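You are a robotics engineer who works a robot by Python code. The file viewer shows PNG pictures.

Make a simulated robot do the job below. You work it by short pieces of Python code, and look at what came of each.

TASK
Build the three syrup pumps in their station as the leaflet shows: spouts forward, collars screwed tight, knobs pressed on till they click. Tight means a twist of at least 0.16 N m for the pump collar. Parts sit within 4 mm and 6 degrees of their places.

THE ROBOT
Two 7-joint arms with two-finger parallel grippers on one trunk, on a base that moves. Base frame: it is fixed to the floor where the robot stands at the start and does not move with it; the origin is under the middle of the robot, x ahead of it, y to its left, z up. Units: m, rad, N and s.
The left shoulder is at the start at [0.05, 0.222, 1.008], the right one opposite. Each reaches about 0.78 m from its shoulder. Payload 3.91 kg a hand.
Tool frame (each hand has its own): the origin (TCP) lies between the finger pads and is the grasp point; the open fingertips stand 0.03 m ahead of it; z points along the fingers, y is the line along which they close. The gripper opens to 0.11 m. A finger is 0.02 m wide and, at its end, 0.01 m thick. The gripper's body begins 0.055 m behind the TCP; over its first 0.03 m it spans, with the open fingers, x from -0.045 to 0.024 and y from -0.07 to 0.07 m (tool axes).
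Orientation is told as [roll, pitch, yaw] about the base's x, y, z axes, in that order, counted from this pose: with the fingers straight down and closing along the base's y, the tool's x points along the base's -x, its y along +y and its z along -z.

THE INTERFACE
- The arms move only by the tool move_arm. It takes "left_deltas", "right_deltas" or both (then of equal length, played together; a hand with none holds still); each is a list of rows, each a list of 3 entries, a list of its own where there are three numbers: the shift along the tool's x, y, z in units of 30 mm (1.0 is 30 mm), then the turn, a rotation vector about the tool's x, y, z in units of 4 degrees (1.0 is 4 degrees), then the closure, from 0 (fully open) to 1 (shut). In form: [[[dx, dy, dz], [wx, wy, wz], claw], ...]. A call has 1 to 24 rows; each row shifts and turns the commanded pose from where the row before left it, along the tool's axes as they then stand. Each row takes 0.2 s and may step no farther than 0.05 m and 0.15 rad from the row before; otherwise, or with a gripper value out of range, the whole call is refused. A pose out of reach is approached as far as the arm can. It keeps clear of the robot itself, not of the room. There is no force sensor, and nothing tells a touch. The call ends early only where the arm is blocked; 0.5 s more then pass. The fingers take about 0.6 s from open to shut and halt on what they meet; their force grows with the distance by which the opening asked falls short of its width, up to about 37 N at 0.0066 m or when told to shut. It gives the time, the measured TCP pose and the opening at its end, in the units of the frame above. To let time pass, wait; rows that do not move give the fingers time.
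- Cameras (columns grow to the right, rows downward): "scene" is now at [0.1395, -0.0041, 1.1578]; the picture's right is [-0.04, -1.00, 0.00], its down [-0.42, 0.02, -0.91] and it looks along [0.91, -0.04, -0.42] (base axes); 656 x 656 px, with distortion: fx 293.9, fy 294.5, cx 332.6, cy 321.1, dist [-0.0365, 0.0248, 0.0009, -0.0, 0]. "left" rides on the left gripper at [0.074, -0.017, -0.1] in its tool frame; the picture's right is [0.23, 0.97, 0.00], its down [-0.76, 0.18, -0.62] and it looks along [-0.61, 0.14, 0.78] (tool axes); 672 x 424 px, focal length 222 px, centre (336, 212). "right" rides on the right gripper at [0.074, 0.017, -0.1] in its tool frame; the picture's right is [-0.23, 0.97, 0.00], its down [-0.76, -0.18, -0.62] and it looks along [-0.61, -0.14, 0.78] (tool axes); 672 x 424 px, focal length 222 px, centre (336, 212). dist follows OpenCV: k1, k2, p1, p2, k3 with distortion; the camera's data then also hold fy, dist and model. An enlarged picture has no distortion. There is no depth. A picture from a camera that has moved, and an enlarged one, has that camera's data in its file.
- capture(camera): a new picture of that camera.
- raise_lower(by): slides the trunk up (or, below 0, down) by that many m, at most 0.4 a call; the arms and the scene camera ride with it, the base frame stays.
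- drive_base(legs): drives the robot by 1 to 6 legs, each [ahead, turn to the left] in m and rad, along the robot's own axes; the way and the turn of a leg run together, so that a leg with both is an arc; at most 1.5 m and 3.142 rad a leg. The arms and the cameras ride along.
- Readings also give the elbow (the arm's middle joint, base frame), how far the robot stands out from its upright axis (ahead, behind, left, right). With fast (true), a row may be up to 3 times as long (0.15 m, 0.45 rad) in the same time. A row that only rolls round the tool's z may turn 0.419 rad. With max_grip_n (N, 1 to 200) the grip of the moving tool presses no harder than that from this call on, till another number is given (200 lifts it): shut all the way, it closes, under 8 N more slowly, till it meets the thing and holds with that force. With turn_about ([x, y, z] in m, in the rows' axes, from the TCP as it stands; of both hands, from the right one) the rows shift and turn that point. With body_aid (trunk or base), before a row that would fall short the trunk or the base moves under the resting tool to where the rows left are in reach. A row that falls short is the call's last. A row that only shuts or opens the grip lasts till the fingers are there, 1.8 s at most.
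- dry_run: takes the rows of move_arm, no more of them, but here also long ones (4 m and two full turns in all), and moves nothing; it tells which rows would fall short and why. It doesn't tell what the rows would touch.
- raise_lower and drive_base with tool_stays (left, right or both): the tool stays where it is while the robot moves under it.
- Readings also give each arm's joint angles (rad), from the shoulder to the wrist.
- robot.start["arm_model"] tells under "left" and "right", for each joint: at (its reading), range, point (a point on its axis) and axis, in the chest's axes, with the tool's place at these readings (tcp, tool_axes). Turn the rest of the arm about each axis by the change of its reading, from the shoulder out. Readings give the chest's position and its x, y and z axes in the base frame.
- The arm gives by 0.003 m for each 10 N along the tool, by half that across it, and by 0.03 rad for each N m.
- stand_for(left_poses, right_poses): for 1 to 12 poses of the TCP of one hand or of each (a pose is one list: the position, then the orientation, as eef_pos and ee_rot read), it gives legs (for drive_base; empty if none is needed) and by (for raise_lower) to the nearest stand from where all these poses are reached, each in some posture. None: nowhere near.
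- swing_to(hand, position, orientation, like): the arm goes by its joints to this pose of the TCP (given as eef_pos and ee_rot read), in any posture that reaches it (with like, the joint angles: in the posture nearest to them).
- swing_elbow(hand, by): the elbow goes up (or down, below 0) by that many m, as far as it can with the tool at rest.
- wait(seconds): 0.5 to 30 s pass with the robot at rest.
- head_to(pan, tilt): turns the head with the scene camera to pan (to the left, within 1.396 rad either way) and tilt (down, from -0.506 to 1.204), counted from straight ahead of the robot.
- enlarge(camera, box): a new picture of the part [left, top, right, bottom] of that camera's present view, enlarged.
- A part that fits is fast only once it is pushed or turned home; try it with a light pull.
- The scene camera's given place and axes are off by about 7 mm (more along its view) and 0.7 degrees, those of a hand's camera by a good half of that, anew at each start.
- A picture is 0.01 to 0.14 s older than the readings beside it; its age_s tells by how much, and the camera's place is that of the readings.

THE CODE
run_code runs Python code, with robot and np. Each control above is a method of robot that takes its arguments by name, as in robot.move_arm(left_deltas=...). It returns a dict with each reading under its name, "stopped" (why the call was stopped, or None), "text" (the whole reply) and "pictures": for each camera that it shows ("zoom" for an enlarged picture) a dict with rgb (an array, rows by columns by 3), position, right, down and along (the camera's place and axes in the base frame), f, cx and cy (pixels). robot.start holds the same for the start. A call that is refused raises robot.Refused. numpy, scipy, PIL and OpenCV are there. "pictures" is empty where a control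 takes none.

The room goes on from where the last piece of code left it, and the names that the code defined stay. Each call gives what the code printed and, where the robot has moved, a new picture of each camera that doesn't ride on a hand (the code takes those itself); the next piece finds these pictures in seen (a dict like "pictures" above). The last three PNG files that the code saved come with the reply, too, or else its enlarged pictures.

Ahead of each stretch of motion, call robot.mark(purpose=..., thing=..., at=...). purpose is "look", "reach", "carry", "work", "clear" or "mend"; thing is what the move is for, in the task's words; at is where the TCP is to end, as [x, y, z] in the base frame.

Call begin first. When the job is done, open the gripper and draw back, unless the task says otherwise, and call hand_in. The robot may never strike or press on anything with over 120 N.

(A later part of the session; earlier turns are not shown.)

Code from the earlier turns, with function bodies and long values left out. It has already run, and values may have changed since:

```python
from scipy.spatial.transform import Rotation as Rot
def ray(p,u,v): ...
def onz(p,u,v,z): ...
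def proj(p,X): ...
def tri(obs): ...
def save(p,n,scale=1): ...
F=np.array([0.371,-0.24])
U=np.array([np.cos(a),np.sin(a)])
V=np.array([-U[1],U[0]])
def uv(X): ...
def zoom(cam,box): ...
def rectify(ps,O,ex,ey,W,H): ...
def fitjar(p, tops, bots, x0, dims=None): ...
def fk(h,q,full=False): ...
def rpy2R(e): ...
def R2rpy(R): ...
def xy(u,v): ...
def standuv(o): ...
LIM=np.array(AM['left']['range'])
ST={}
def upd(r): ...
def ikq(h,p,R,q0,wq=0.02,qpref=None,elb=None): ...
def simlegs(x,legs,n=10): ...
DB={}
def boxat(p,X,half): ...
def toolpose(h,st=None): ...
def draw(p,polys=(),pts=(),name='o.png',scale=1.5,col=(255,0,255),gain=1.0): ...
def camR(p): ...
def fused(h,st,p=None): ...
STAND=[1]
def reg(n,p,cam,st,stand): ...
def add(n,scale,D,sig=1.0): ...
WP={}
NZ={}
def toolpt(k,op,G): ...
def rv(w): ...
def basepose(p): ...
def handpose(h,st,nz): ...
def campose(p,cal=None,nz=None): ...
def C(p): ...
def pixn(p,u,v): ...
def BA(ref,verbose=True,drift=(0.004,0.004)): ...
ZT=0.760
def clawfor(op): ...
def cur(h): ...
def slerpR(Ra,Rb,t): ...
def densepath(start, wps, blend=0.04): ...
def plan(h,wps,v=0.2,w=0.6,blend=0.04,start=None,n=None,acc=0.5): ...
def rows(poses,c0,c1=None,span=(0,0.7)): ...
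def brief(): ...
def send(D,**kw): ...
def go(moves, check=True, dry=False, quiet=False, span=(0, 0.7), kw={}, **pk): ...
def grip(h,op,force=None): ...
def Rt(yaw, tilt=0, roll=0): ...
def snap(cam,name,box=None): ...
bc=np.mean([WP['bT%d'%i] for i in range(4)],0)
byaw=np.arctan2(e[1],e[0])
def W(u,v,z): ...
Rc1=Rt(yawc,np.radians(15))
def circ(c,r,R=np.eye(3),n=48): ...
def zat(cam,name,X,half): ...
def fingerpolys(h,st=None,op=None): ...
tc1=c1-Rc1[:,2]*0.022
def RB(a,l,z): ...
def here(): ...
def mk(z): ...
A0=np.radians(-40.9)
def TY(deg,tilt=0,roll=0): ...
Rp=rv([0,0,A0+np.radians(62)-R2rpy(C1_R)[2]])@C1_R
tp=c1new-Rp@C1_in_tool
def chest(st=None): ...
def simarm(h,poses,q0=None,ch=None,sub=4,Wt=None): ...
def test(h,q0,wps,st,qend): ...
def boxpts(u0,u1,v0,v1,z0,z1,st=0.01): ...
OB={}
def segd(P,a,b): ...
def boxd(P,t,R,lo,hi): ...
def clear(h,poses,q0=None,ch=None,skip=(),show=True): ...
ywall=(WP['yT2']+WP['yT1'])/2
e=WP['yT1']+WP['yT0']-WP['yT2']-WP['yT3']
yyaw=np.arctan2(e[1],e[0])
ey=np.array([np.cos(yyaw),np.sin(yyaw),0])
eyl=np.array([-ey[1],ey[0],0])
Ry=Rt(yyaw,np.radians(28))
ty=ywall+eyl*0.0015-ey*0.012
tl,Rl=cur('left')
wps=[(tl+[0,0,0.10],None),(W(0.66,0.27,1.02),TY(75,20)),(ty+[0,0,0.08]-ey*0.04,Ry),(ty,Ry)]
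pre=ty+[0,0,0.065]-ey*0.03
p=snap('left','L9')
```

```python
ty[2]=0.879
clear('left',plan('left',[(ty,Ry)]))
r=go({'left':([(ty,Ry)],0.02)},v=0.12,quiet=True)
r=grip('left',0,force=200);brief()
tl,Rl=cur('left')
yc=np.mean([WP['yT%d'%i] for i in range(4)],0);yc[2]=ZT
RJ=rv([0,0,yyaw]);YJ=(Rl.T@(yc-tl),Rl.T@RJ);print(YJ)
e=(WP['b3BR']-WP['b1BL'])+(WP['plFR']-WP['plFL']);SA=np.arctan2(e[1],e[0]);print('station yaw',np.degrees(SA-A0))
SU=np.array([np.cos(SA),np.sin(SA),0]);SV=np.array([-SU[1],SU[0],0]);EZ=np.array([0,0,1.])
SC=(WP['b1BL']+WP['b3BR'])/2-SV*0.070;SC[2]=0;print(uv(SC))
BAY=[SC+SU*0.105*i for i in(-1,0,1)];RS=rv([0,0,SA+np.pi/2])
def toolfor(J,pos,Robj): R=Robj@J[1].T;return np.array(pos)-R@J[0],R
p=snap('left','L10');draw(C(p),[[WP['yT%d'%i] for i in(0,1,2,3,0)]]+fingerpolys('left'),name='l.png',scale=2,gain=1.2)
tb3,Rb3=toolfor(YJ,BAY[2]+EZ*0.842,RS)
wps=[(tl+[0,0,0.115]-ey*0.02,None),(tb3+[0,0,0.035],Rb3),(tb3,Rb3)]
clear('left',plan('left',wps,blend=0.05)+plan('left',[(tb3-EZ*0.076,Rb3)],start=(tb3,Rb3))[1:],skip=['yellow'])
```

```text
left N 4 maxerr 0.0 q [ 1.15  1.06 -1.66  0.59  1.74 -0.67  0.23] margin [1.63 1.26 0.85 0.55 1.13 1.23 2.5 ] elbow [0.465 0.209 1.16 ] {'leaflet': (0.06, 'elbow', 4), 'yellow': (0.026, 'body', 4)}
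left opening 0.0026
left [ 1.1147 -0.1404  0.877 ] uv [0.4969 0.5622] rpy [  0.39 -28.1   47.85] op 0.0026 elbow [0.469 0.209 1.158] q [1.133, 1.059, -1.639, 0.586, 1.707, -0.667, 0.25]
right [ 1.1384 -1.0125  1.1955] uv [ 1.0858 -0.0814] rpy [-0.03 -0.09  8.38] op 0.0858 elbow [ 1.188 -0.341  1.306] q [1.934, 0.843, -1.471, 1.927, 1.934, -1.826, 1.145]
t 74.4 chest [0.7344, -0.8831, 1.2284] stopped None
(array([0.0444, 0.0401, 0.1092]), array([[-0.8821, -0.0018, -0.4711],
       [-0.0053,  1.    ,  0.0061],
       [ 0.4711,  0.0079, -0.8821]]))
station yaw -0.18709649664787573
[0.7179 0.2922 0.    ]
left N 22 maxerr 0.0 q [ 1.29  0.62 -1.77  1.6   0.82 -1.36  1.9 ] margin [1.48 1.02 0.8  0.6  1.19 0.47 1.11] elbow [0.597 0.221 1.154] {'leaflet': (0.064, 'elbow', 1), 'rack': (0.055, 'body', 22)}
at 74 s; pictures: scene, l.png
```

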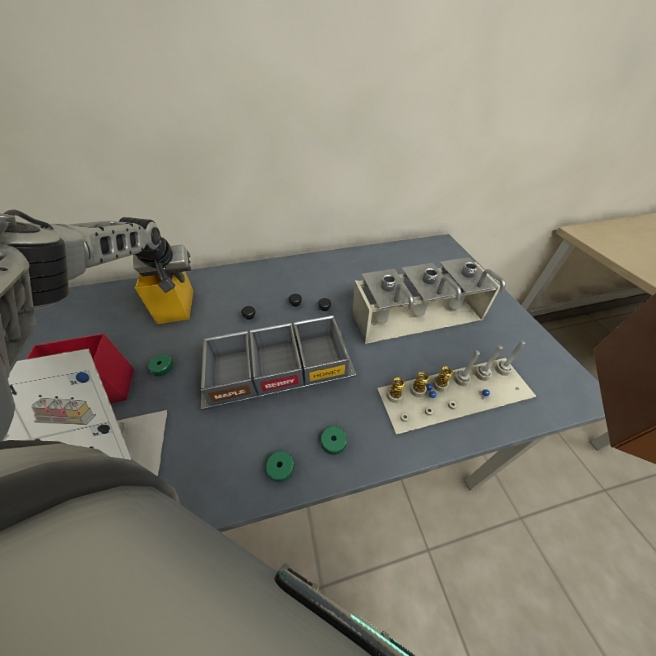

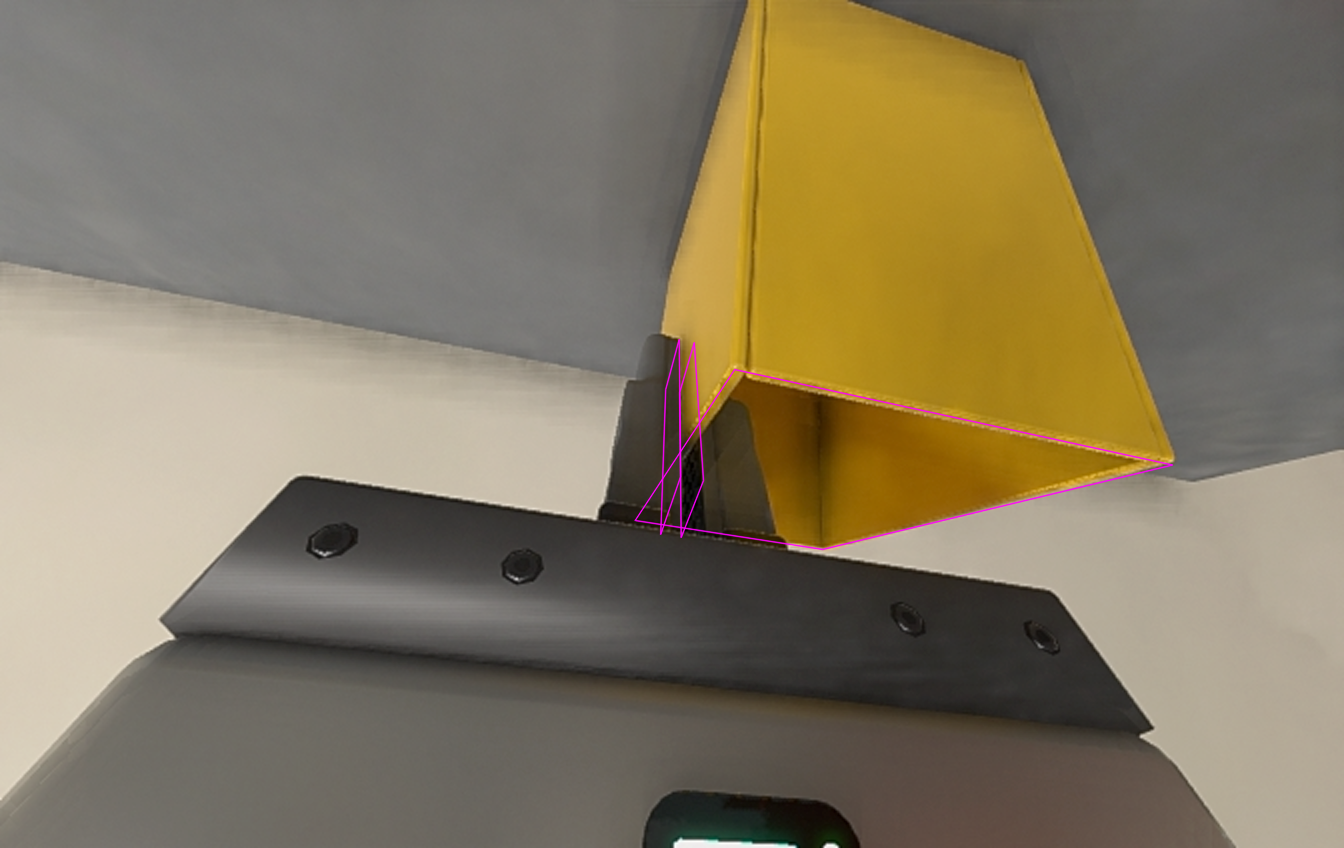

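```python
def jarpolys(pos,R,L=0.126,Wd=0.086,H=0.129):
    c=np.array([[L/2,Wd/2,0],[L/2,-Wd/2,0],[-L/2,-Wd/2,0],[-L/2,Wd/2,0],[L/2,Wd/2,0]])
    out=[c,c+[0,0,H]]+[np.array([c[i],c[i]+[0,0,H]]) for i in range(4)]
    return [o@R.T+pos for o in out]
def baypolys(i,L=0.140,Wd=0.100,z=0.83):
    return [jarpolys(BAY[i]+EZ*z,RS,L,Wd)[0]]
def held(h,J,st=None):
    t,R=handpose(h,ST if st is None else st,NZ);return t+R@J[0],R@J[1]
robot.mark(purpose='carry',thing='yellow jar',at=(tb3-EZ*0.076).tolist())
r=go({'left':(wps,None)},blend=0.05)
pl=snap('left','L11');ps=zat('scene','S11',BAY[2]+EZ*0.86,62)
po=jarpolys(*held('left',YJ))+baypolys(2)
draw(C(pl),po,name='l.png',scale=2,gain=1.2);draw(C(ps),po,name='z1.png',scale=1.6,gain=1.2)
```

```text
left [ 1.207  -0.5945  0.9586] uv [0.864  0.2794] rpy [  0.16 -28.2   48.85] op 0.0026 elbow [0.588 0.234 1.202] q [1.491, 0.679, -1.789, 1.74, 0.977, -1.45, 1.88]
right [ 1.1388 -1.0123  1.1956] uv [ 1.086  -0.0811] rpy [-0.02 -0.07  8.43] op 0.0858 elbow [ 1.185 -0.34   1.304] q [1.943, 0.838, -1.468, 1.918, 1.943, -1.834, 1.143]
t 78.4 chest [0.7352, -0.8833, 1.224] stopped None
at 78 s; pictures: scene, l.png, z1.png
```

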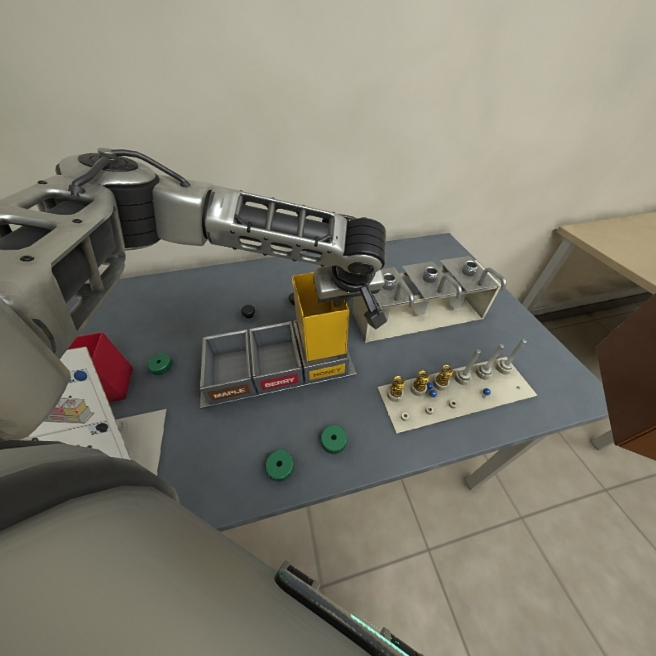

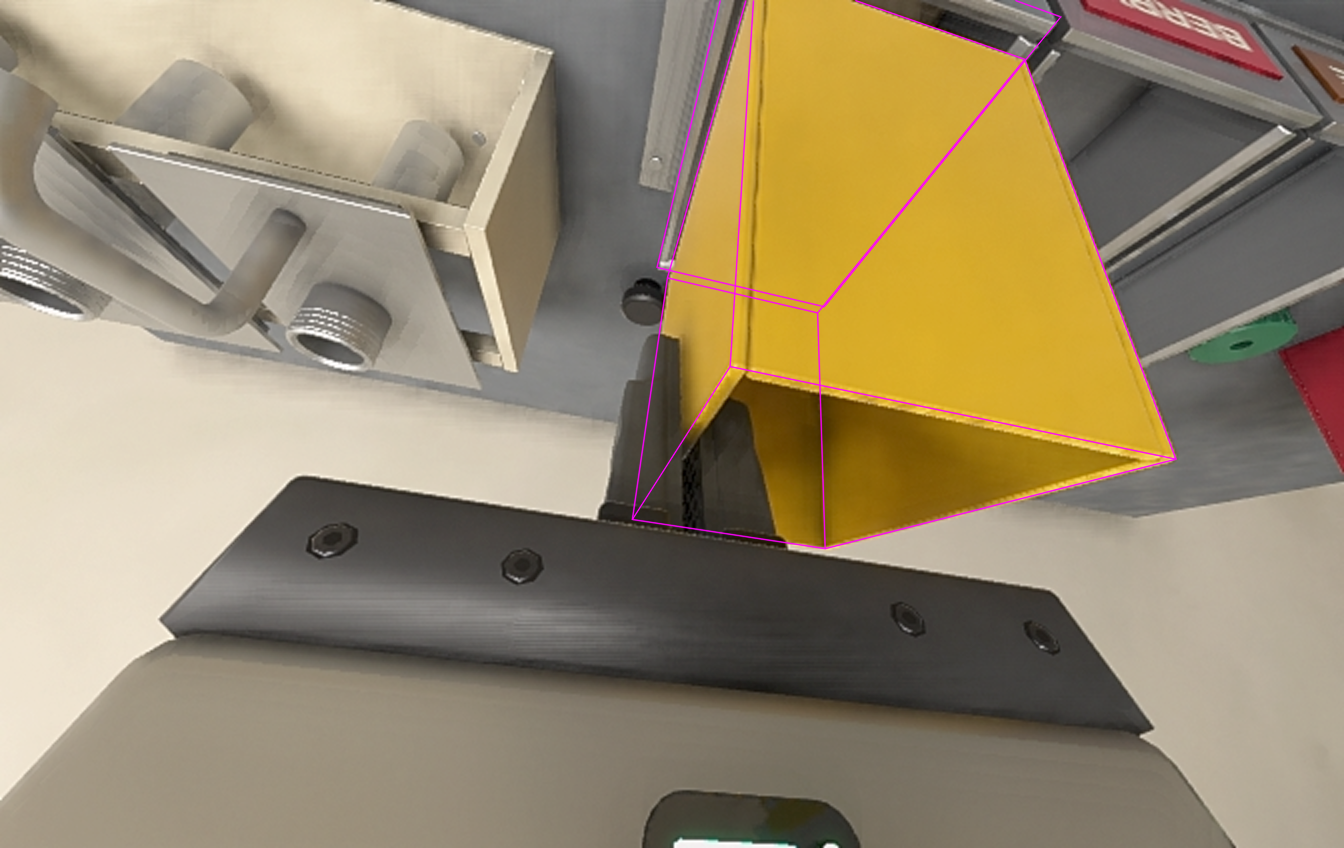

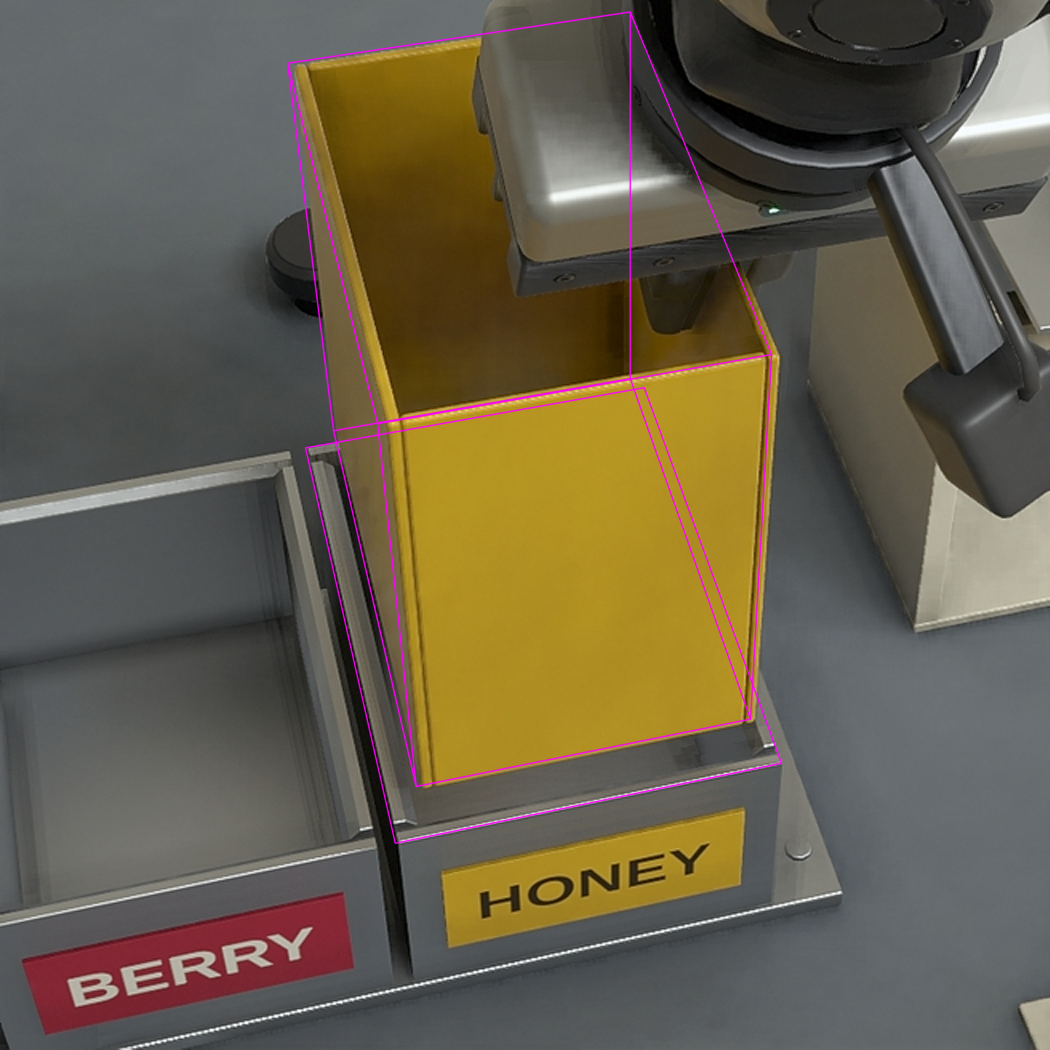

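```python
print(uv(held('left',YJ)[0]),uv(BAY[2]))
t_,R_=toolfor(YJ,BAY[2]+EZ*0.833,RS);t2,_=toolfor(YJ,BAY[2]+EZ*0.7655,RS)
r=go({'left':([(t_,R_),(t2,R_)],None)},v=0.05,blend=0.003)
print(uv(held('left',YJ)[0]))
pl=snap('left','L12');ps=zat('scene','S12',BAY[2]+EZ*0.84,62)
po=jarpolys(*held('left',YJ))[:2]+baypolys(2)
draw(C(pl),po,name='l.png',scale=2,gain=1.2);draw(C(ps),po,name='z1.png',scale=1.6,gain=1.2)
```

```text
[0.8236 0.2922 0.8416] [0.8229 0.2919 0.    ]
left [ 1.2053 -0.594   0.8839] uv [0.8624 0.2787] rpy [  0.39 -28.49  48.86] op 0.0026 elbow [0.6   0.221 1.165] q [1.332, 0.621, -1.836, 1.616, 0.841, -1.33, 1.93]
right [ 1.1385 -1.0125  1.1958] uv [ 1.0859 -0.0814] rpy [ 0.02 -0.11  8.38] op 0.0858 elbow [ 1.186 -0.339  1.308] q [1.934, 0.843, -1.471, 1.927, 1.934, -1.824, 1.145]
t 80.9 chest [0.7343, -0.8836, 1.2292] stopped None
[0.8216 0.2919 0.767 ]
at 81 s; pictures: scene, l.png, z1.png
```

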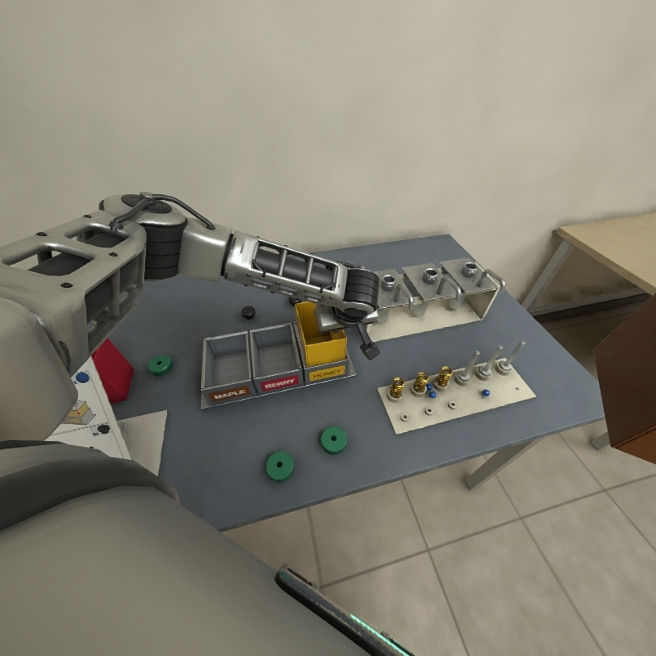

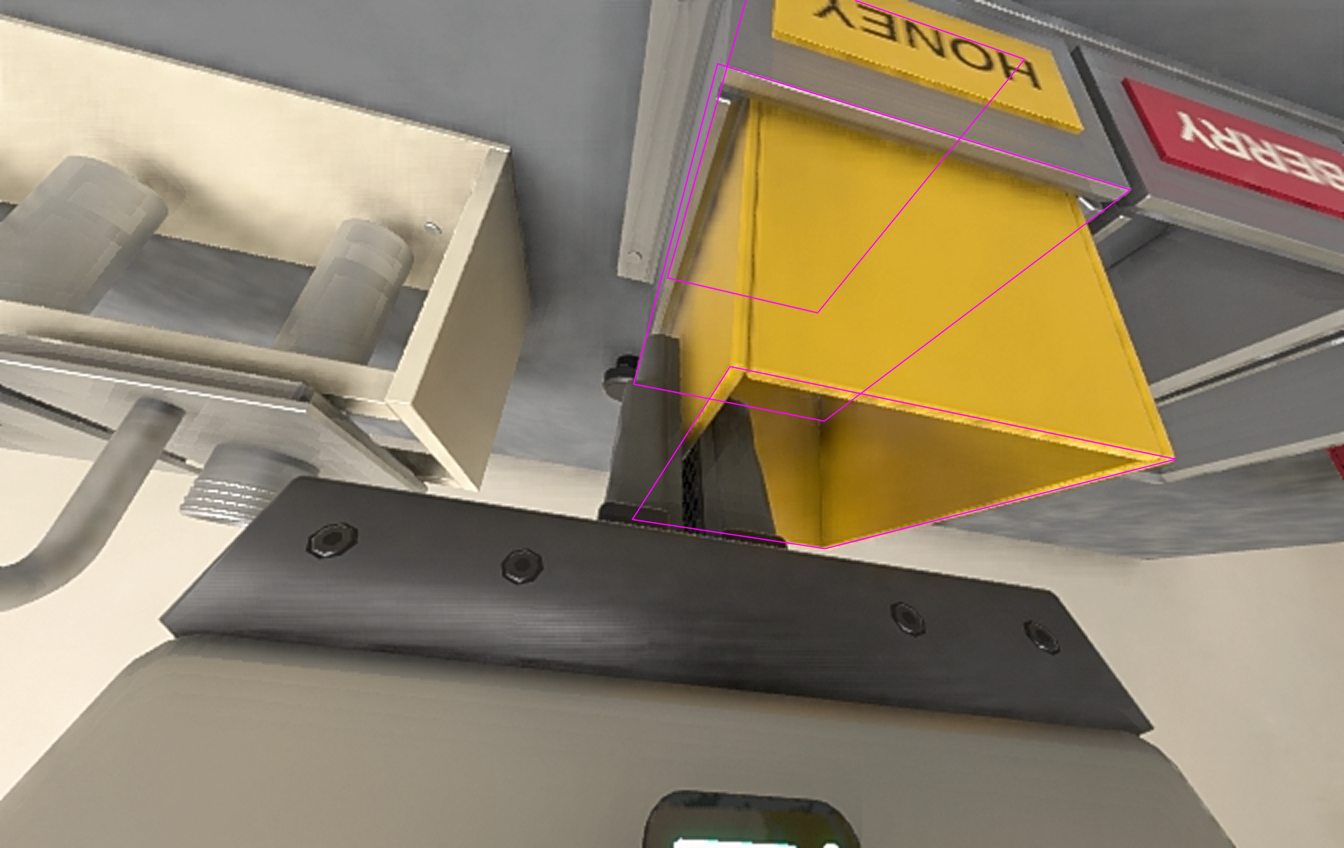

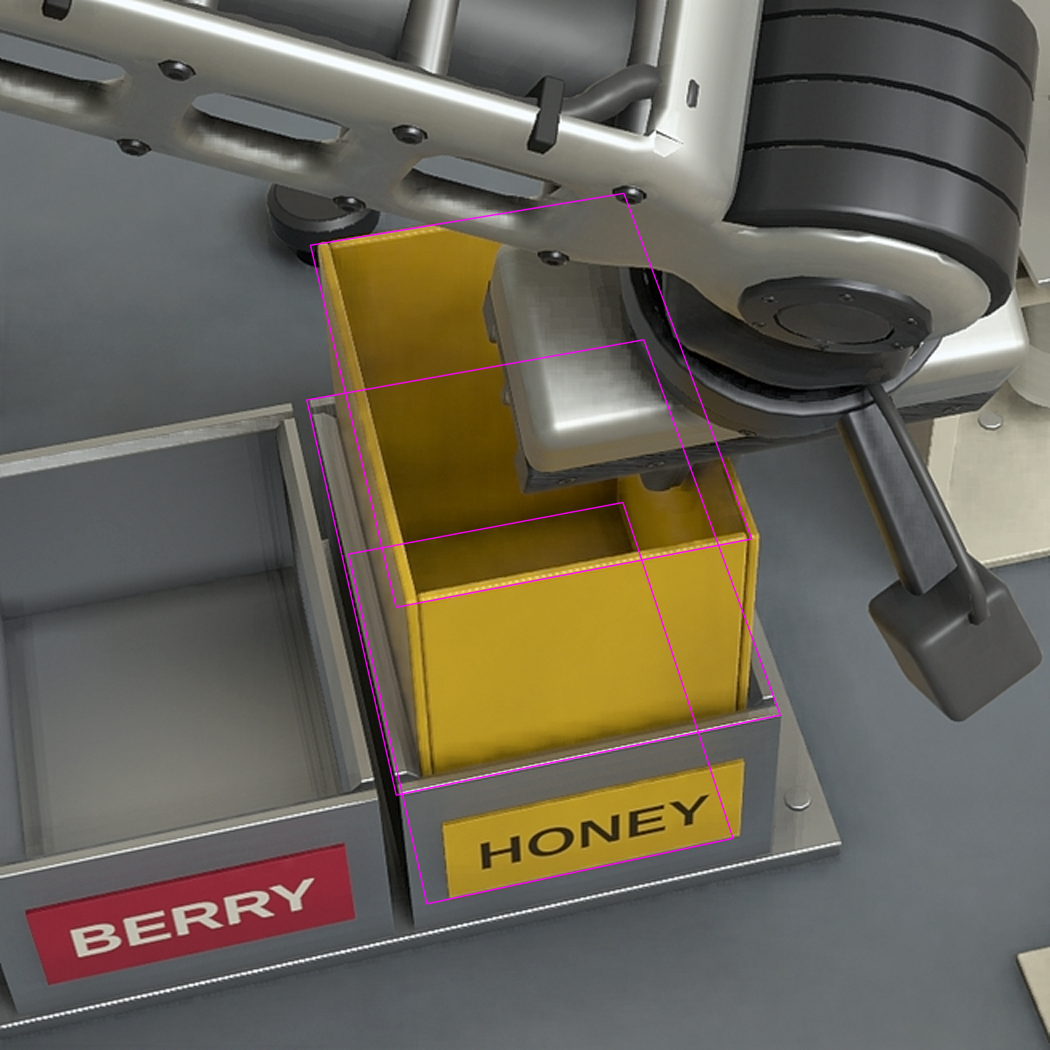

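```python
def intool(name,h,px,scale,plane=0,val=0.0096):
    p=C(name);t,R=handpose(h,DB[name]['st'],NZ);o,d=ray(p,(px[0]+0.5)/scale-0.5,(px[1]+0.5)/scale-0.5);o=R.T@(o-t);d=R.T@d
    return o+d*(val-o[plane])/d[plane]
for q in [(973,181),(1030,168),(1060,190),(1095,240),(1145,243),(1200,300),(1240,340),(1340,440)]: print(q,(intool('R3f','right',q,2)-[0,0.055,0])*1000)
for q in [(433,206),(385,195),(345,225),(318,274),(273,275),(230,350),(108,485),(65,487)]: print(q,(intool('L6b','left',q,2)+[0,0.0425,0])*1000)
OB['yellow']=boxpts(0.78,0.866,0.229,0.355,0.76,0.896)
e=WP['rT0']+WP['rT1']-WP['rT2']-WP['rT3'];ryaw=np.arctan2(e[1],e[0]);er=np.array([np.cos(ryaw),np.sin(ryaw),0]);erl=np.cross(EZ,er);print(np.degrees(ryaw-A0))
rw=(WP['rT0']+WP['rT1'])/2-er*0.0015
tl,Rl=cur('left')
for tilt in (0,-8):
    Rr=Rt(ryaw+np.pi/2,np.radians(tilt));tr_=rw+erl*0.005;tr_[2]=0.879
    wps=[(tl+[0,0,0.075],None),(W(0.6,0.33,0.98),None if 0 else TY(90,5)),(tr_+[0,0,0.075]+erl*0.01,Rr),(tr_,Rr)]
    q=clear('left',plan('left',wps,blend=0.05))
```

```text
(973, 181) [ 9.6     0.67   30.0391]
(1030, 168) [ 9.6     9.8402 30.3941]
(1060, 190) [ 9.6    11.1688 20.8704]
(1095, 240) [ 9.6    10.007   4.4455]
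(1145, 243) [ 9.6    15.2003  1.1978]
(1200, 300) [  9.6     15.1001 -13.7962]
(1240, 340) [  9.6     15.1669 -22.6099]
(1340, 440) [  9.6     15.2996 -40.0966]
(433, 206) [ 9.6    -1.0818 29.7086]
(385, 195) [ 9.6    -8.6337 29.9353]
(345, 225) [  9.6    -11.0655  17.8171]
(318, 274) [  9.6    -10.0975   3.3313]
(273, 275) [  9.6    -14.9738   0.9666]
(230, 350) [  9.6    -13.3862 -16.0661]
(108, 485) [  9.6    -14.7914 -38.9934]
(65, 487) [  9.6    -17.9047 -40.0451]
-0.5235419713293261
left N 19 maxerr 0.0 q [ 1.43  1.74 -2.03  1.44  1.69 -0.99  0.35] margin [1.44 0.75 0.54 0.58 1.17 0.57 1.08] elbow [0.312 0.101 1.225] {'leaflet': (0.018, 'cam', 19), 'rack': (0.064, 'body', 1), 'red': (0.045, 'body', 19), 'yellow': (0.031, 'body', 1)}
left N 19 maxerr 0.0 q [ 1.39  1.65 -2.    1.3   1.82 -1.12  0.26] margin [1.44 0.83 0.56 0.58 1.05 0.57 1.08] elbow [0.329 0.122 1.222] {'leaflet': (0.038, 'cam', 19), 'rack': (0.064, 'body', 1), 'red': (0.04, 'body', 19), 'yellow': (0.031, 'body', 1)}
at 81 s; pictures: none, as the robot has not moved
```

```python
def standuv(o):
    if not o or o.get('legs') is None: return None
    x=simlegs(here(),o['legs'],4)[-1] if o['legs'] else here()
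    return (round(x[0],3),round(x[1],3),round(np.degrees(x[2])),o['by'])
for z in (0.85,1.04,1.1):
  for v in (0.36,0.40,0.44,0.48):
    for u in (0.72,0.9):
        o=robot.stand_for(left_poses=[[*xy(u-0.22,v),z,0,0,0.857]],right_poses=[[*xy(u+0.22,v),z,0,0,0.857]])
        print('both',z,v,u,standuv(o))
for z in (0.85,1.05):
  for v in (0.5,0.54,0.58,0.62):
    print('left',z,v,standuv(robot.stand_for(left_poses=[[*xy(0.8,v),z,0,0,0.857]])),'right',standuv(robot.stand_for(right_poses=[[*xy(0.8,v),z,0,0,0.857]])))
P=[[*W(0.613,0.292,0.885),0,0,0.857],[*W(0.613,0.292,1.05),0,0,0.857],[*W(1.226,0.362,0.92),0,0,0.857],[*W(1.226,0.362,1.05),0,0,0.857],[*W(1.04,0.13,0.8),0,0,0.857]]
print(standuv(robot.stand_for(right_poses=P)))
```

```text
both 0.85 0.36 0.72 (np.float64(0.584), np.float64(-0.152), 79, -0.2)
both 0.85 0.36 0.9 (np.float64(0.853), np.float64(-0.184), 80, -0.3)
both 0.85 0.4 0.72 None
both 0.85 0.4 0.9 None
both 0.85 0.44 0.72 None
both 0.85 0.44 0.9 None
both 0.85 0.48 0.72 None
both 0.85 0.48 0.9 None
both 1.04 0.36 0.72 (np.float64(0.584), np.float64(-0.152), 79, -0.1)
both 1.04 0.36 0.9 None
both 1.04 0.4 0.72 None
both 1.04 0.4 0.9 None
both 1.04 0.44 0.72 None
both 1.04 0.44 0.9 None
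both 1.04 0.48 0.72 None
both 1.04 0.48 0.9 None
both 1.1 0.36 0.72 (np.float64(0.584), np.float64(-0.152), 79, -0.1)
both 1.1 0.36 0.9 None
both 1.1 0.4 0.72 None
both 1.1 0.4 0.9 None
both 1.1 0.44 0.72 None
both 1.1 0.44 0.9 None
both 1.1 0.48 0.72 None
both 1.1 0.48 0.9 None
left 0.85 0.5 (np.float64(0.641), np.float64(-0.201), -10, -0.2) right (np.float64(0.698), np.float64(-0.249), 140, -0.2)
left 0.85 0.54 (np.float64(0.641), np.float64(-0.201), -10, -0.2) right (np.float64(0.744), np.float64(1.191), 19, -0.1)
left 0.85 0.58 None right (np.float64(0.744), np.float64(1.191), 19, 0.0)
left 0.85 0.62 None right (np.float64(0.744), np.float64(1.191), 34, 0.0)
left 1.05 0.5 (np.float64(0.641), np.float64(-0.201), -10, -0.1) right (np.float64(0.535), np.float64(-0.209), 139, -0.1)
left 1.05 0.54 (np.float64(0.641), np.float64(-0.201), -10, -0.1) right (np.float64(0.744), np.float64(1.191), 19, 0.0)
left 1.05 0.58 (np.float64(0.851), np.float64(1.199), 140, 0.0) right (np.float64(0.744), np.float64(1.191), 34, 0.0)
left 1.05 0.62 (np.float64(0.851), np.float64(1.199), 140, 0.0) right (np.float64(0.744), np.float64(1.191), 34, 0.0)
(np.float64(0.804), np.float64(-0.241), 140, -0.1)
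at 81 s; pictures: scene
```

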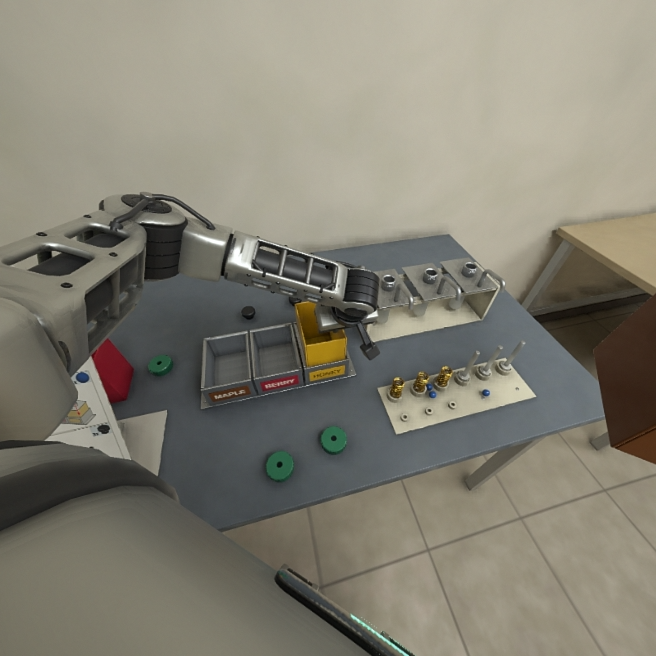

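```python
robot.mark(purpose='clear',thing='yellow jar',at=(tl+[0,0,0.075]).tolist())
r=grip('left',0.025)
Rr=Rt(ryaw+np.pi/2,np.radians(-8));tr_=rw+erl*0.005;tr_[2]=0.879
robot.mark(purpose='reach',thing='red jar',at=tr_.tolist())
tl,Rl=cur('left');pre=tr_+[0,0,0.06]+erl*0.01
wps=[(tl+[0,0,0.085],None),(W(0.6,0.33,0.98),TY(90,5)),(pre+[0,0,0.03],Rr),(pre,Rr)]
q=clear('left',plan('left',wps,blend=0.05))
r=go({'left':(wps,0.035)},blend=0.05,span=(0.3,0.8))
pl=snap('left','L13');draw(C(pl),[[WP['rT%d'%i] for i in(0,1,2,3,0)]],[WP['c3']],name='l.png',scale=2,gain=1.2)
ps=zat('scene','S13',BAY[2]+EZ*0.85,62);draw(C(ps),jarpolys(BAY[2]+EZ*0.767,RS)[1:2]+baypolys(2),name='z1.png',scale=1.6,gain=1.2)
```

```text
left opening 0.0248
left N 18 maxerr 0.0 q [ 1.47  1.72 -1.85  1.34  1.72 -1.35  0.29] margin [1.44 0.81 0.72 0.59 1.15 0.55 1.08] elbow [0.317 0.107 1.226] {'leaflet': (0.053, 'cam', 18), 'rack': (0.063, 'body', 1), 'yellow': (0.031, 'body', 1)}
left [ 0.8841 -0.2296  0.9393] uv [0.381  0.3438] rpy [ 0.21  7.89 48.28] op 0.0343 elbow [0.318 0.11  1.225] q [1.477, 1.728, -1.845, 1.353, 1.707, -1.349, 0.288]
right [ 1.1393 -1.0129  1.1964] uv [ 1.0867 -0.0812] rpy [-0.02 -0.09  8.34] op 0.0858 elbow [ 1.187 -0.339  1.303] q [1.927, 0.841, -1.459, 1.923, 1.932, -1.834, 1.147]
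t 85.5 chest [0.7357, -0.884, 1.229] stopped None
at 86 s; pictures: scene, l.png, z1.png
```

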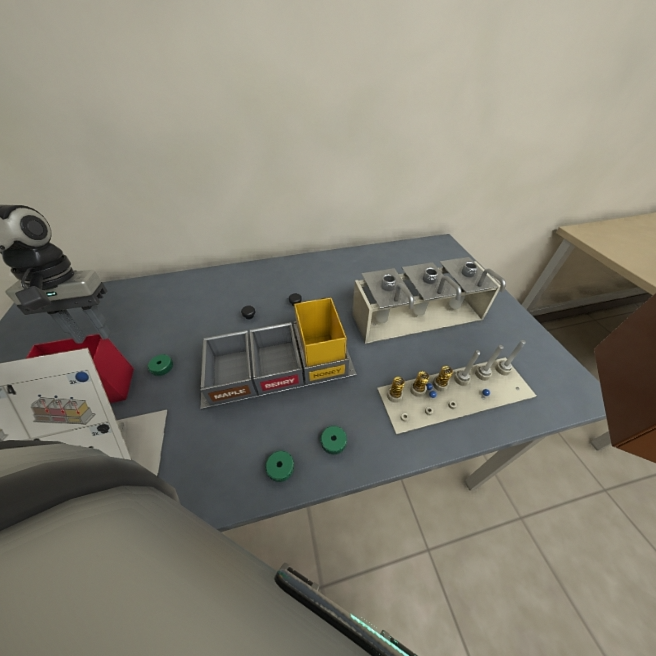

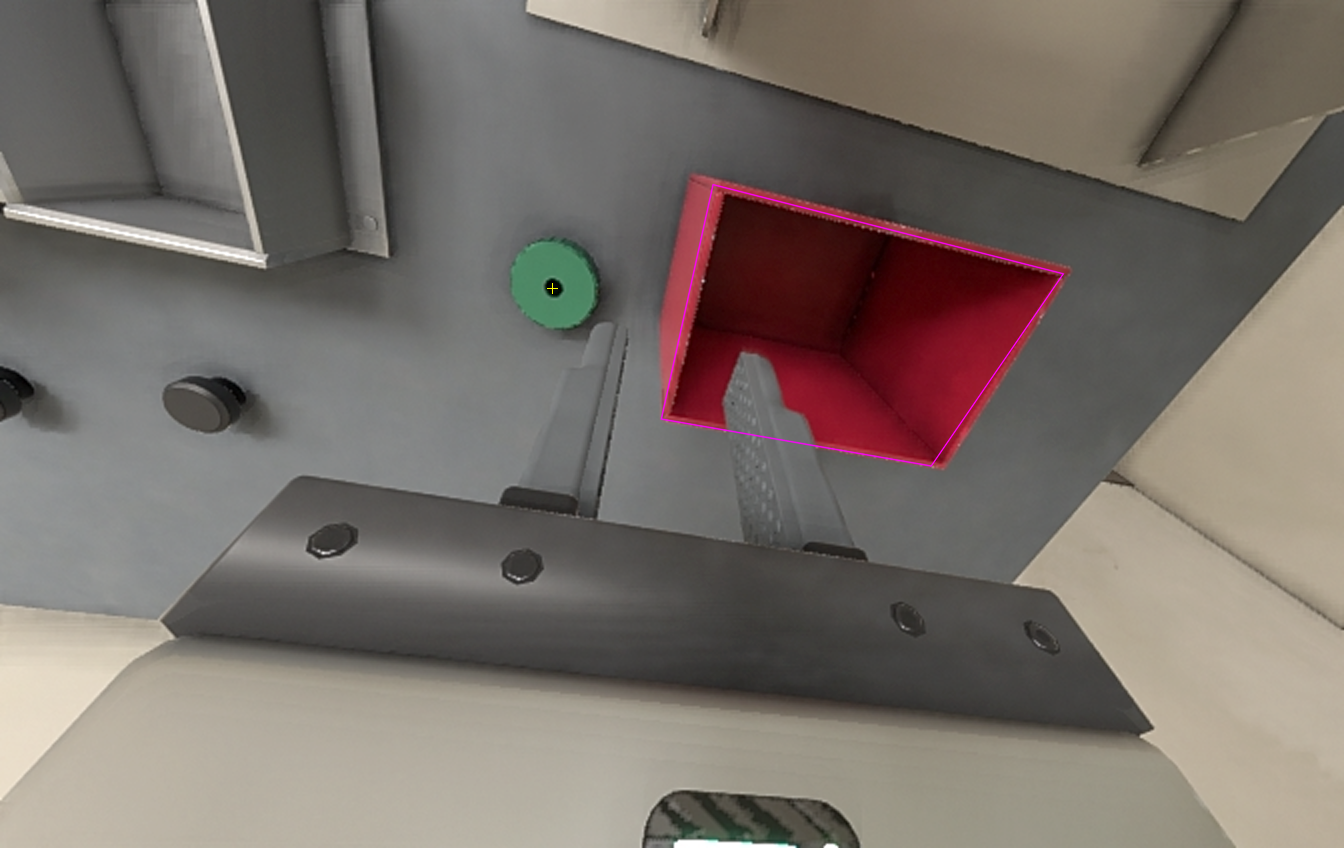

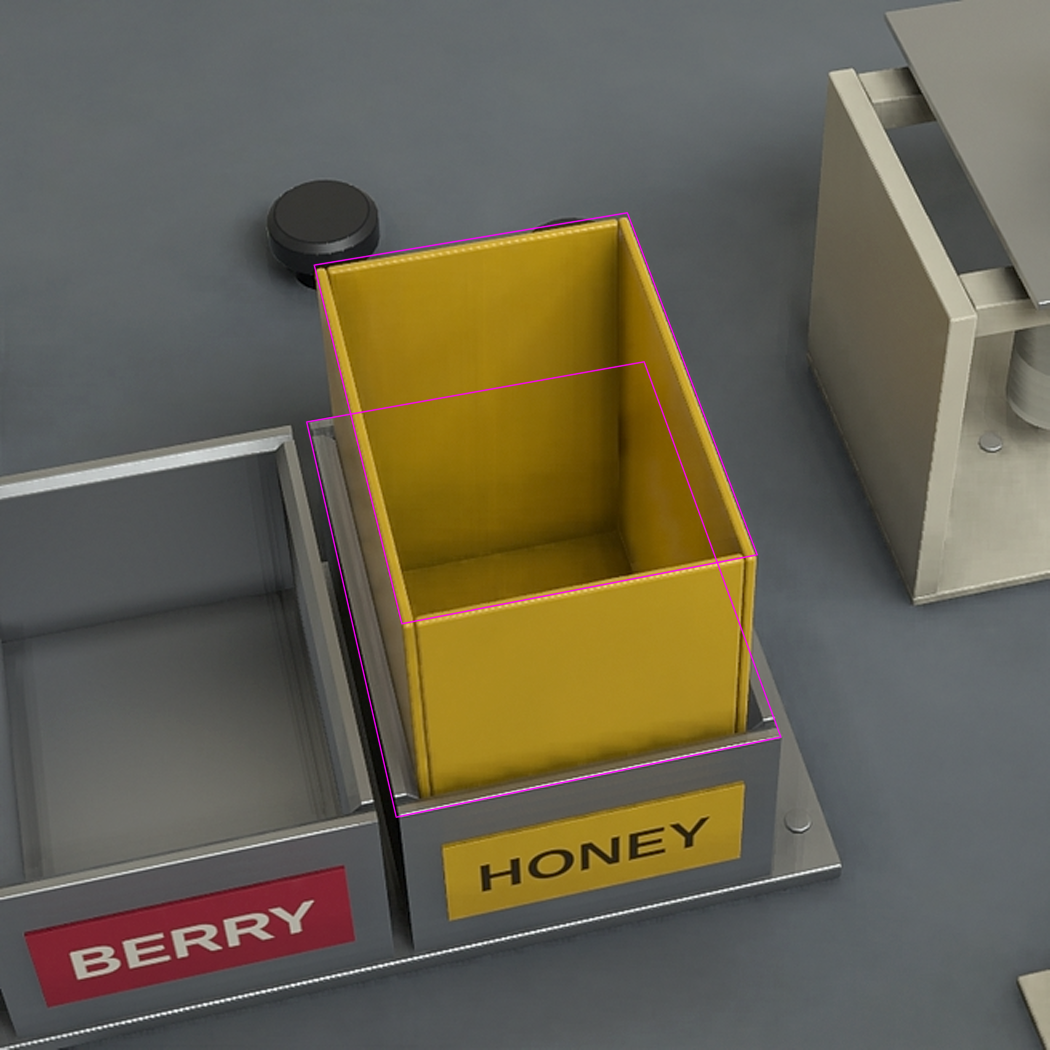

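```python
add('L13',2,dict(rT1=(712,177),rT2=(1070,268),rT3=(943,469),rT0=(661,420),c3=(553,288),k1=(192,405),scrLB=(369,223),b1BL=(267,268)))
sd=BA(2,drift=(0.003,0.003))
e=WP['rT0']+WP['rT1']-WP['rT2']-WP['rT3'];ryaw=np.arctan2(e[1],e[0]);er=np.array([np.cos(ryaw),np.sin(ryaw),0]);erl=np.cross(EZ,er);print(np.degrees(ryaw-A0),np.linalg.norm(e)/2)
rw=(WP['rT0']+WP['rT1'])/2-er*0.0015;Rr=Rt(ryaw+np.pi/2,np.radians(-8));tr_=rw+erl*0.005;tr_[2]=0.879
r=go({'left':([(tr_,Rr)],0.02)},v=0.12,quiet=True)
r=grip('left',0);brief()
tl,Rl=cur('left');rc=np.mean([WP['rT%d'%i] for i in range(4)],0);rc[2]=ZT
RJd=(Rl.T@(rc-tl),Rl.T@rv([0,0,ryaw+np.pi]));print(RJd)
robot.mark(purpose='carry',thing='red jar',at=(BAY[1]-SV*0.0615+EZ*0.885).tolist())
wps=[(tl+[0,0,0.10],None),(W(0.42,0.305,1.02),None)]
clear('left',plan('left',wps),skip=['red'])
if 0.001<ST['left_opening']<0.005: r=go({'left':(wps,None)})
pl=snap('left','L14');draw(C(pl),jarpolys(*held('left',RJd)),name='l.png',scale=2,gain=1.2)
```

```text
rms 0.747457166080423 worst [(('L6b', 'left:tip-+'), np.float64(3.4)), (('S3f', 'left:tip-+'), np.float64(2.4)), (('L3f', 'k2'), np.float64(1.9)), (('Z5', 'rT3'), np.float64(1.8)), (('R3f', 'right:tip-+'), np.float64(1.7))]
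scene [ -5.2568  -0.7884  -4.2309 -11.5607   2.7972  -5.4217] +- [0.8734 1.0198 0.9238 1.5463 1.5267 1.3199]
left [-1.5613 -1.8322  6.725   7.6429 -3.5715 -4.4946] +- [0.1445 0.3746 0.52   1.5009 1.1268 1.0065]
right [ 2.5191 -0.9634 -1.2096  1.442   4.5796 -0.6439] +- [0.1853 0.3976 0.5311 1.7891 1.5021 1.4411]
geo [  9.5995   1.1316  29.8267  23.3967  25.3062  46.0806 -64.1427] drift {0: array([ 1.6985,  1.3875, -0.4299]), 1: array([ 0.1085,  1.6431, -1.3211])}
-0.2351301389209894 0.12548446176084596
left opening 0.0022
left [ 0.8764 -0.2354  0.8799] uv [0.379  0.3344] rpy [-0.14  8.   49.03] op 0.0022 elbow [0.331 0.121 1.221] q [1.374, 1.656, -1.983, 1.297, 1.822, -1.127, 0.262]
right [ 1.139  -1.013   1.1963] uv [ 1.0866 -0.0814] rpy [-0.04 -0.1   8.39] op 0.0858 elbow [ 1.187 -0.339  1.303] q [1.927, 0.841, -1.459, 1.925, 1.932, -1.834, 1.147]
t 87.7 chest [0.7357, -0.8841, 1.229] stopped None
(array([-0.0109,  0.0611,  0.1194]), array([[-0.0029,  0.9903,  0.1392],
       [ 1.    ,  0.0032, -0.0023],
       [-0.0028,  0.1391, -0.9903]]))
left N 7 maxerr 0.0 q [ 1.51  1.87 -1.6   1.67  1.65 -1.61  0.51] margin [1.45 0.7  0.6  0.84 1.06 0.4  2.49] elbow [0.296 0.072 1.232] {'leaflet': (0.036, 'cam', 2)}
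left [ 0.8899 -0.2836  1.0188] uv [0.4207 0.3068] rpy [-0.38  7.98 48.99] op 0.0022 elbow [0.295 0.072 1.227] q [1.583, 1.864, -1.649, 1.667, 1.635, -1.623, 0.51]
right [ 1.1392 -1.0127  1.1963] uv [ 1.0866 -0.0811] rpy [-0.01 -0.11  8.36] op 0.0858 elbow [ 1.186 -0.338  1.301] q [1.915, 0.841, -1.445, 1.925, 1.927, -1.84, 1.15]
t 89.6 chest [0.7358, -0.8838, 1.2293] stopped None
at 90 s; pictures: scene, l.png
```

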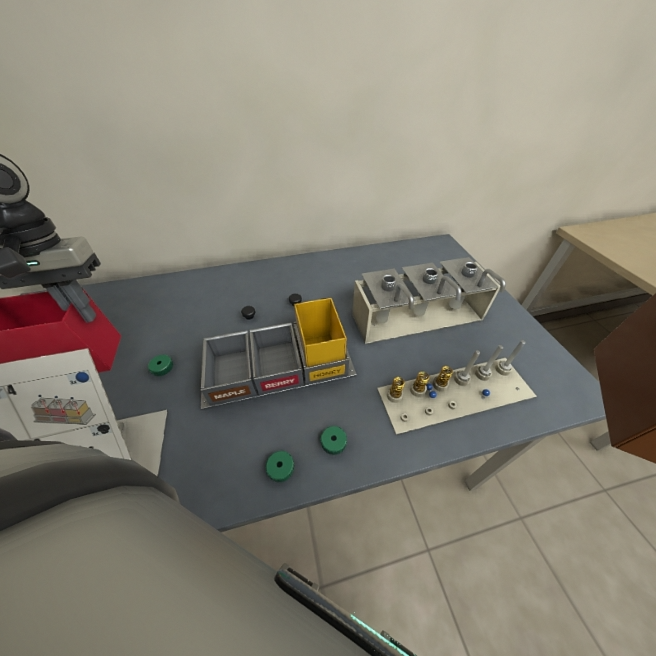

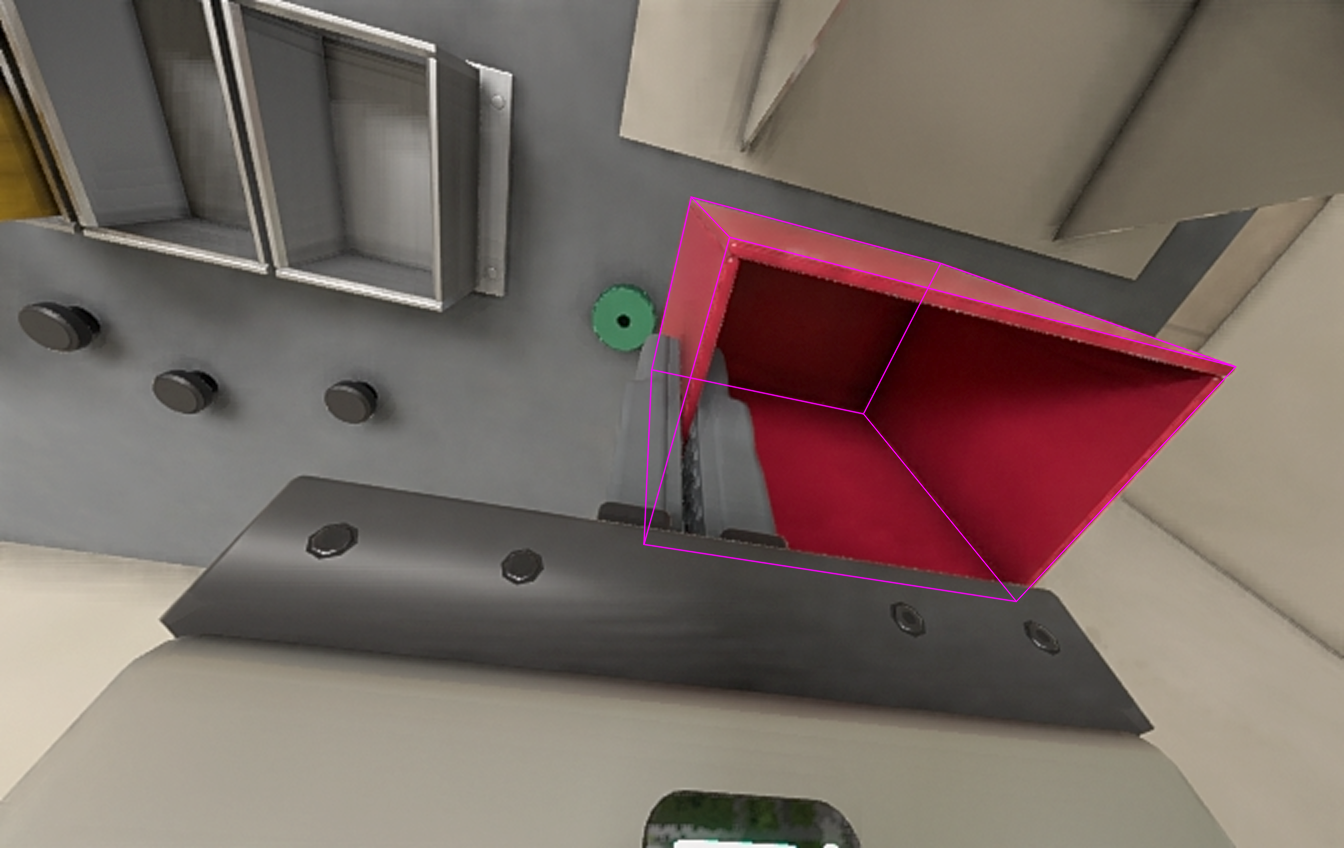

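```python
def chest_at(x,z=None):
    th=x[2]+A0;return np.array([*xy(x[0],x[1]),ST['chest position'][2] if z is None else z]),rv([0,0,th])
def sim_stay(h,legs):
    t,R=cur(h);q=np.array(ST[h+'_joint angles']);tr=simlegs(here(),legs,8)
    for x in tr[1:]:
        o=simarm(h,[(t,R),(t,R)],q,chest_at(x),sub=2);q,pts,err=o[-1]
        print(x[:2].round(3),round(np.degrees(x[2])),q.round(2),uv(pts[3]).round(3),round(err,4))
    return q,tr[-1]
legs=[[0.0,0.30],[0.07,0.58]]
q,x=sim_stay('left',legs)
```

```text
[ 0.698 -0.249] 52 [ 1.58  1.8  -1.65  1.64  1.64 -1.62  0.52] [0.295 0.074 1.227] 0.0
[ 0.698 -0.249] 54 [ 1.58  1.73 -1.65  1.63  1.64 -1.62  0.53] [0.292 0.075 1.227] 0.0
[ 0.698 -0.249] 56 [ 1.58  1.67 -1.66  1.61  1.64 -1.62  0.53] [0.29  0.076 1.227] 0.0
[ 0.698 -0.249] 58 [ 1.58  1.6  -1.66  1.59  1.65 -1.61  0.54] [0.288 0.077 1.228] 0.0
[ 0.698 -0.249] 60 [ 1.58  1.54 -1.66  1.57  1.65 -1.61  0.54] [0.287 0.078 1.228] 0.0
[ 0.698 -0.249] 62 [ 1.58  1.47 -1.66  1.54  1.65 -1.61  0.55] [0.286 0.078 1.228] 0.0
[ 0.698 -0.249] 65 [ 1.58  1.41 -1.66  1.51  1.66 -1.61  0.55] [0.286 0.078 1.228] 0.0
[ 0.698 -0.249] 67 [ 1.58  1.34 -1.66  1.48  1.66 -1.61  0.55] [0.287 0.078 1.228] 0.0
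[ 0.701 -0.241] 71 [ 1.58  1.24 -1.66  1.46  1.66 -1.61  0.55] [0.286 0.078 1.229] 0.0
[ 0.704 -0.233] 75 [ 1.58  1.14 -1.65  1.43  1.66 -1.61  0.55] [0.286 0.078 1.229] 0.0
[ 0.706 -0.224] 79 [ 1.58  1.04 -1.65  1.4   1.66 -1.61  0.55] [0.286 0.078 1.229] 0.0
[ 0.707 -0.216] 83 [ 1.57  0.94 -1.65  1.37  1.67 -1.61  0.54] [0.288 0.077 1.228] 0.0
[ 0.708 -0.207] 87 [ 1.57  0.84 -1.65  1.33  1.67 -1.61  0.53] [0.29  0.076 1.228] 0.0
[ 0.708 -0.198] 92 [ 1.57  0.74 -1.65  1.29  1.67 -1.61  0.52] [0.293 0.074 1.228] 0.0
[ 0.707 -0.189] 96 [ 1.57  0.63 -1.65  1.24  1.67 -1.62  0.51] [0.297 0.073 1.227] 0.0
[ 0.706 -0.181] 100 [ 1.57  0.53 -1.64  1.19  1.67 -1.62  0.49] [0.302 0.07  1.227] 0.0
at 90 s; pictures: none, as the robot has not moved
```

```python
robot.mark(purpose='carry',thing='brown jar',at=(BAY[0]+EZ*0.885).tolist())
r=upd(robot.drive_base(legs=legs,tool_stays='left'));print(r['text']);STAND[0]=3
x=here();print(x[:2],np.degrees(x[2]))
r=upd(robot.head_to(pan=-0.45,tilt=0.85));brief()
```

```text
t: 99.9
left_eef_pos: [0.8926, -0.283, 1.0176]
left_ee_rot: [-0.008, 0.138, 0.857]
left_opening: 0.0022
left_joint angles: [1.548, 0.618, -1.611, 1.248, 1.644, -1.632, 0.517]
left_elbow: [0.642, -0.3799, 1.2218]
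right_eef_pos: [1.1534, -0.6341, 1.1955]
right_ee_rot: [-0.001, 0.001, 0.964]
right_opening: 0.0858
right_joint angles: [1.92, 0.84, -1.456, 1.925, 1.93, -1.836, 1.152]
right_elbow: [1.2809, -0.8798, 1.3065]
trunk travel left (down, up): [-0.471, 0.011]
robot x, y, heading: [0.7852, -0.8448, 0.972]
stands out: [0.6, 0.293, 0.442, 0.493]
chest position: [0.7835, -0.8426, 1.2293]
chest axes: [[0.5649, 0.8252, -0.0003], [-0.8252, 0.5649, 0.0], [0.0001, 0.0002, 1.0]]
head pan, tilt: [0.452, 0.798]
stopped in leg 2: the robot was blocked (the scanner: something stands in the base's way); the commanded pose is now the measured one
[ 0.7091 -0.1859] 96.59149768671601
left [ 0.8919 -0.2835  1.0178] uv [0.4222 0.3082] rpy [-0.41  7.94 49.09] op 0.0022 elbow [0.296 0.072 1.222] q [1.548, 0.618, -1.611, 1.248, 1.644, -1.632, 0.517]
right [ 1.1532 -0.6344  1.1956] uv [0.8494 0.2141] rpy [-0.09  0.07 55.24] op 0.0858 elbow [1.107 0.112 1.306] q [1.92, 0.841, -1.456, 1.925, 1.93, -1.836, 1.152]
t 101.5 chest [0.7835, -0.8426, 1.2293] stopped None
at 102 s; pictures: scene
```

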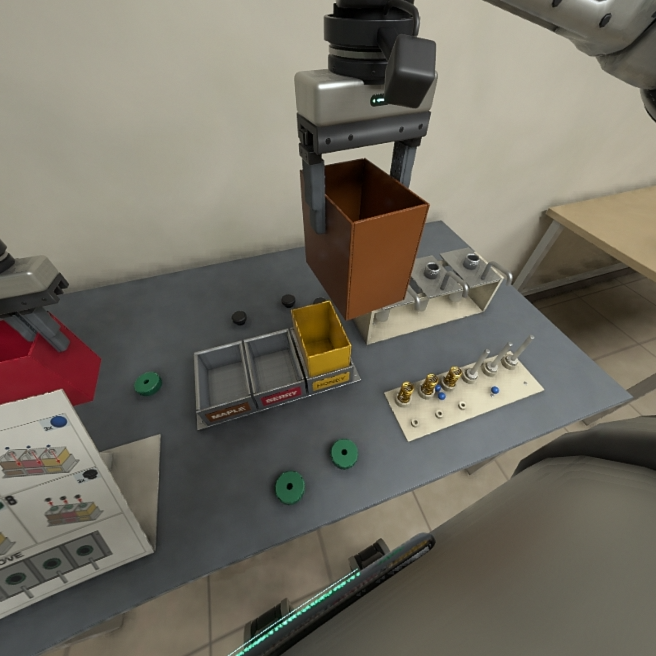

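```python
BJ=(np.array([0.0001,0.0,0.119]),np.diag([-1.,1,-1]))
ps=snap('scene','S15j',[270,120,470,320]);draw(C(ps),jarpolys(*held('right',BJ))+fingerpolys('right'),name='z1.png',scale=1.6,gain=1.2)
ps=snap('scene','S15st',[185,270,375,460]);draw(C(ps),baypolys(0)+baypolys(1)+baypolys(2),[WP[k] for k in('k1','k2','scrLF','plFL','plFR')],name='z2.png',scale=1.6,gain=1.2)
pr=snap('right','R15');draw(C(pr),jarpolys(*held('right',BJ)),name='r.png',scale=2,gain=1.2)
```

```text
at 102 s; pictures: z1.png, z2.png, r.png
```

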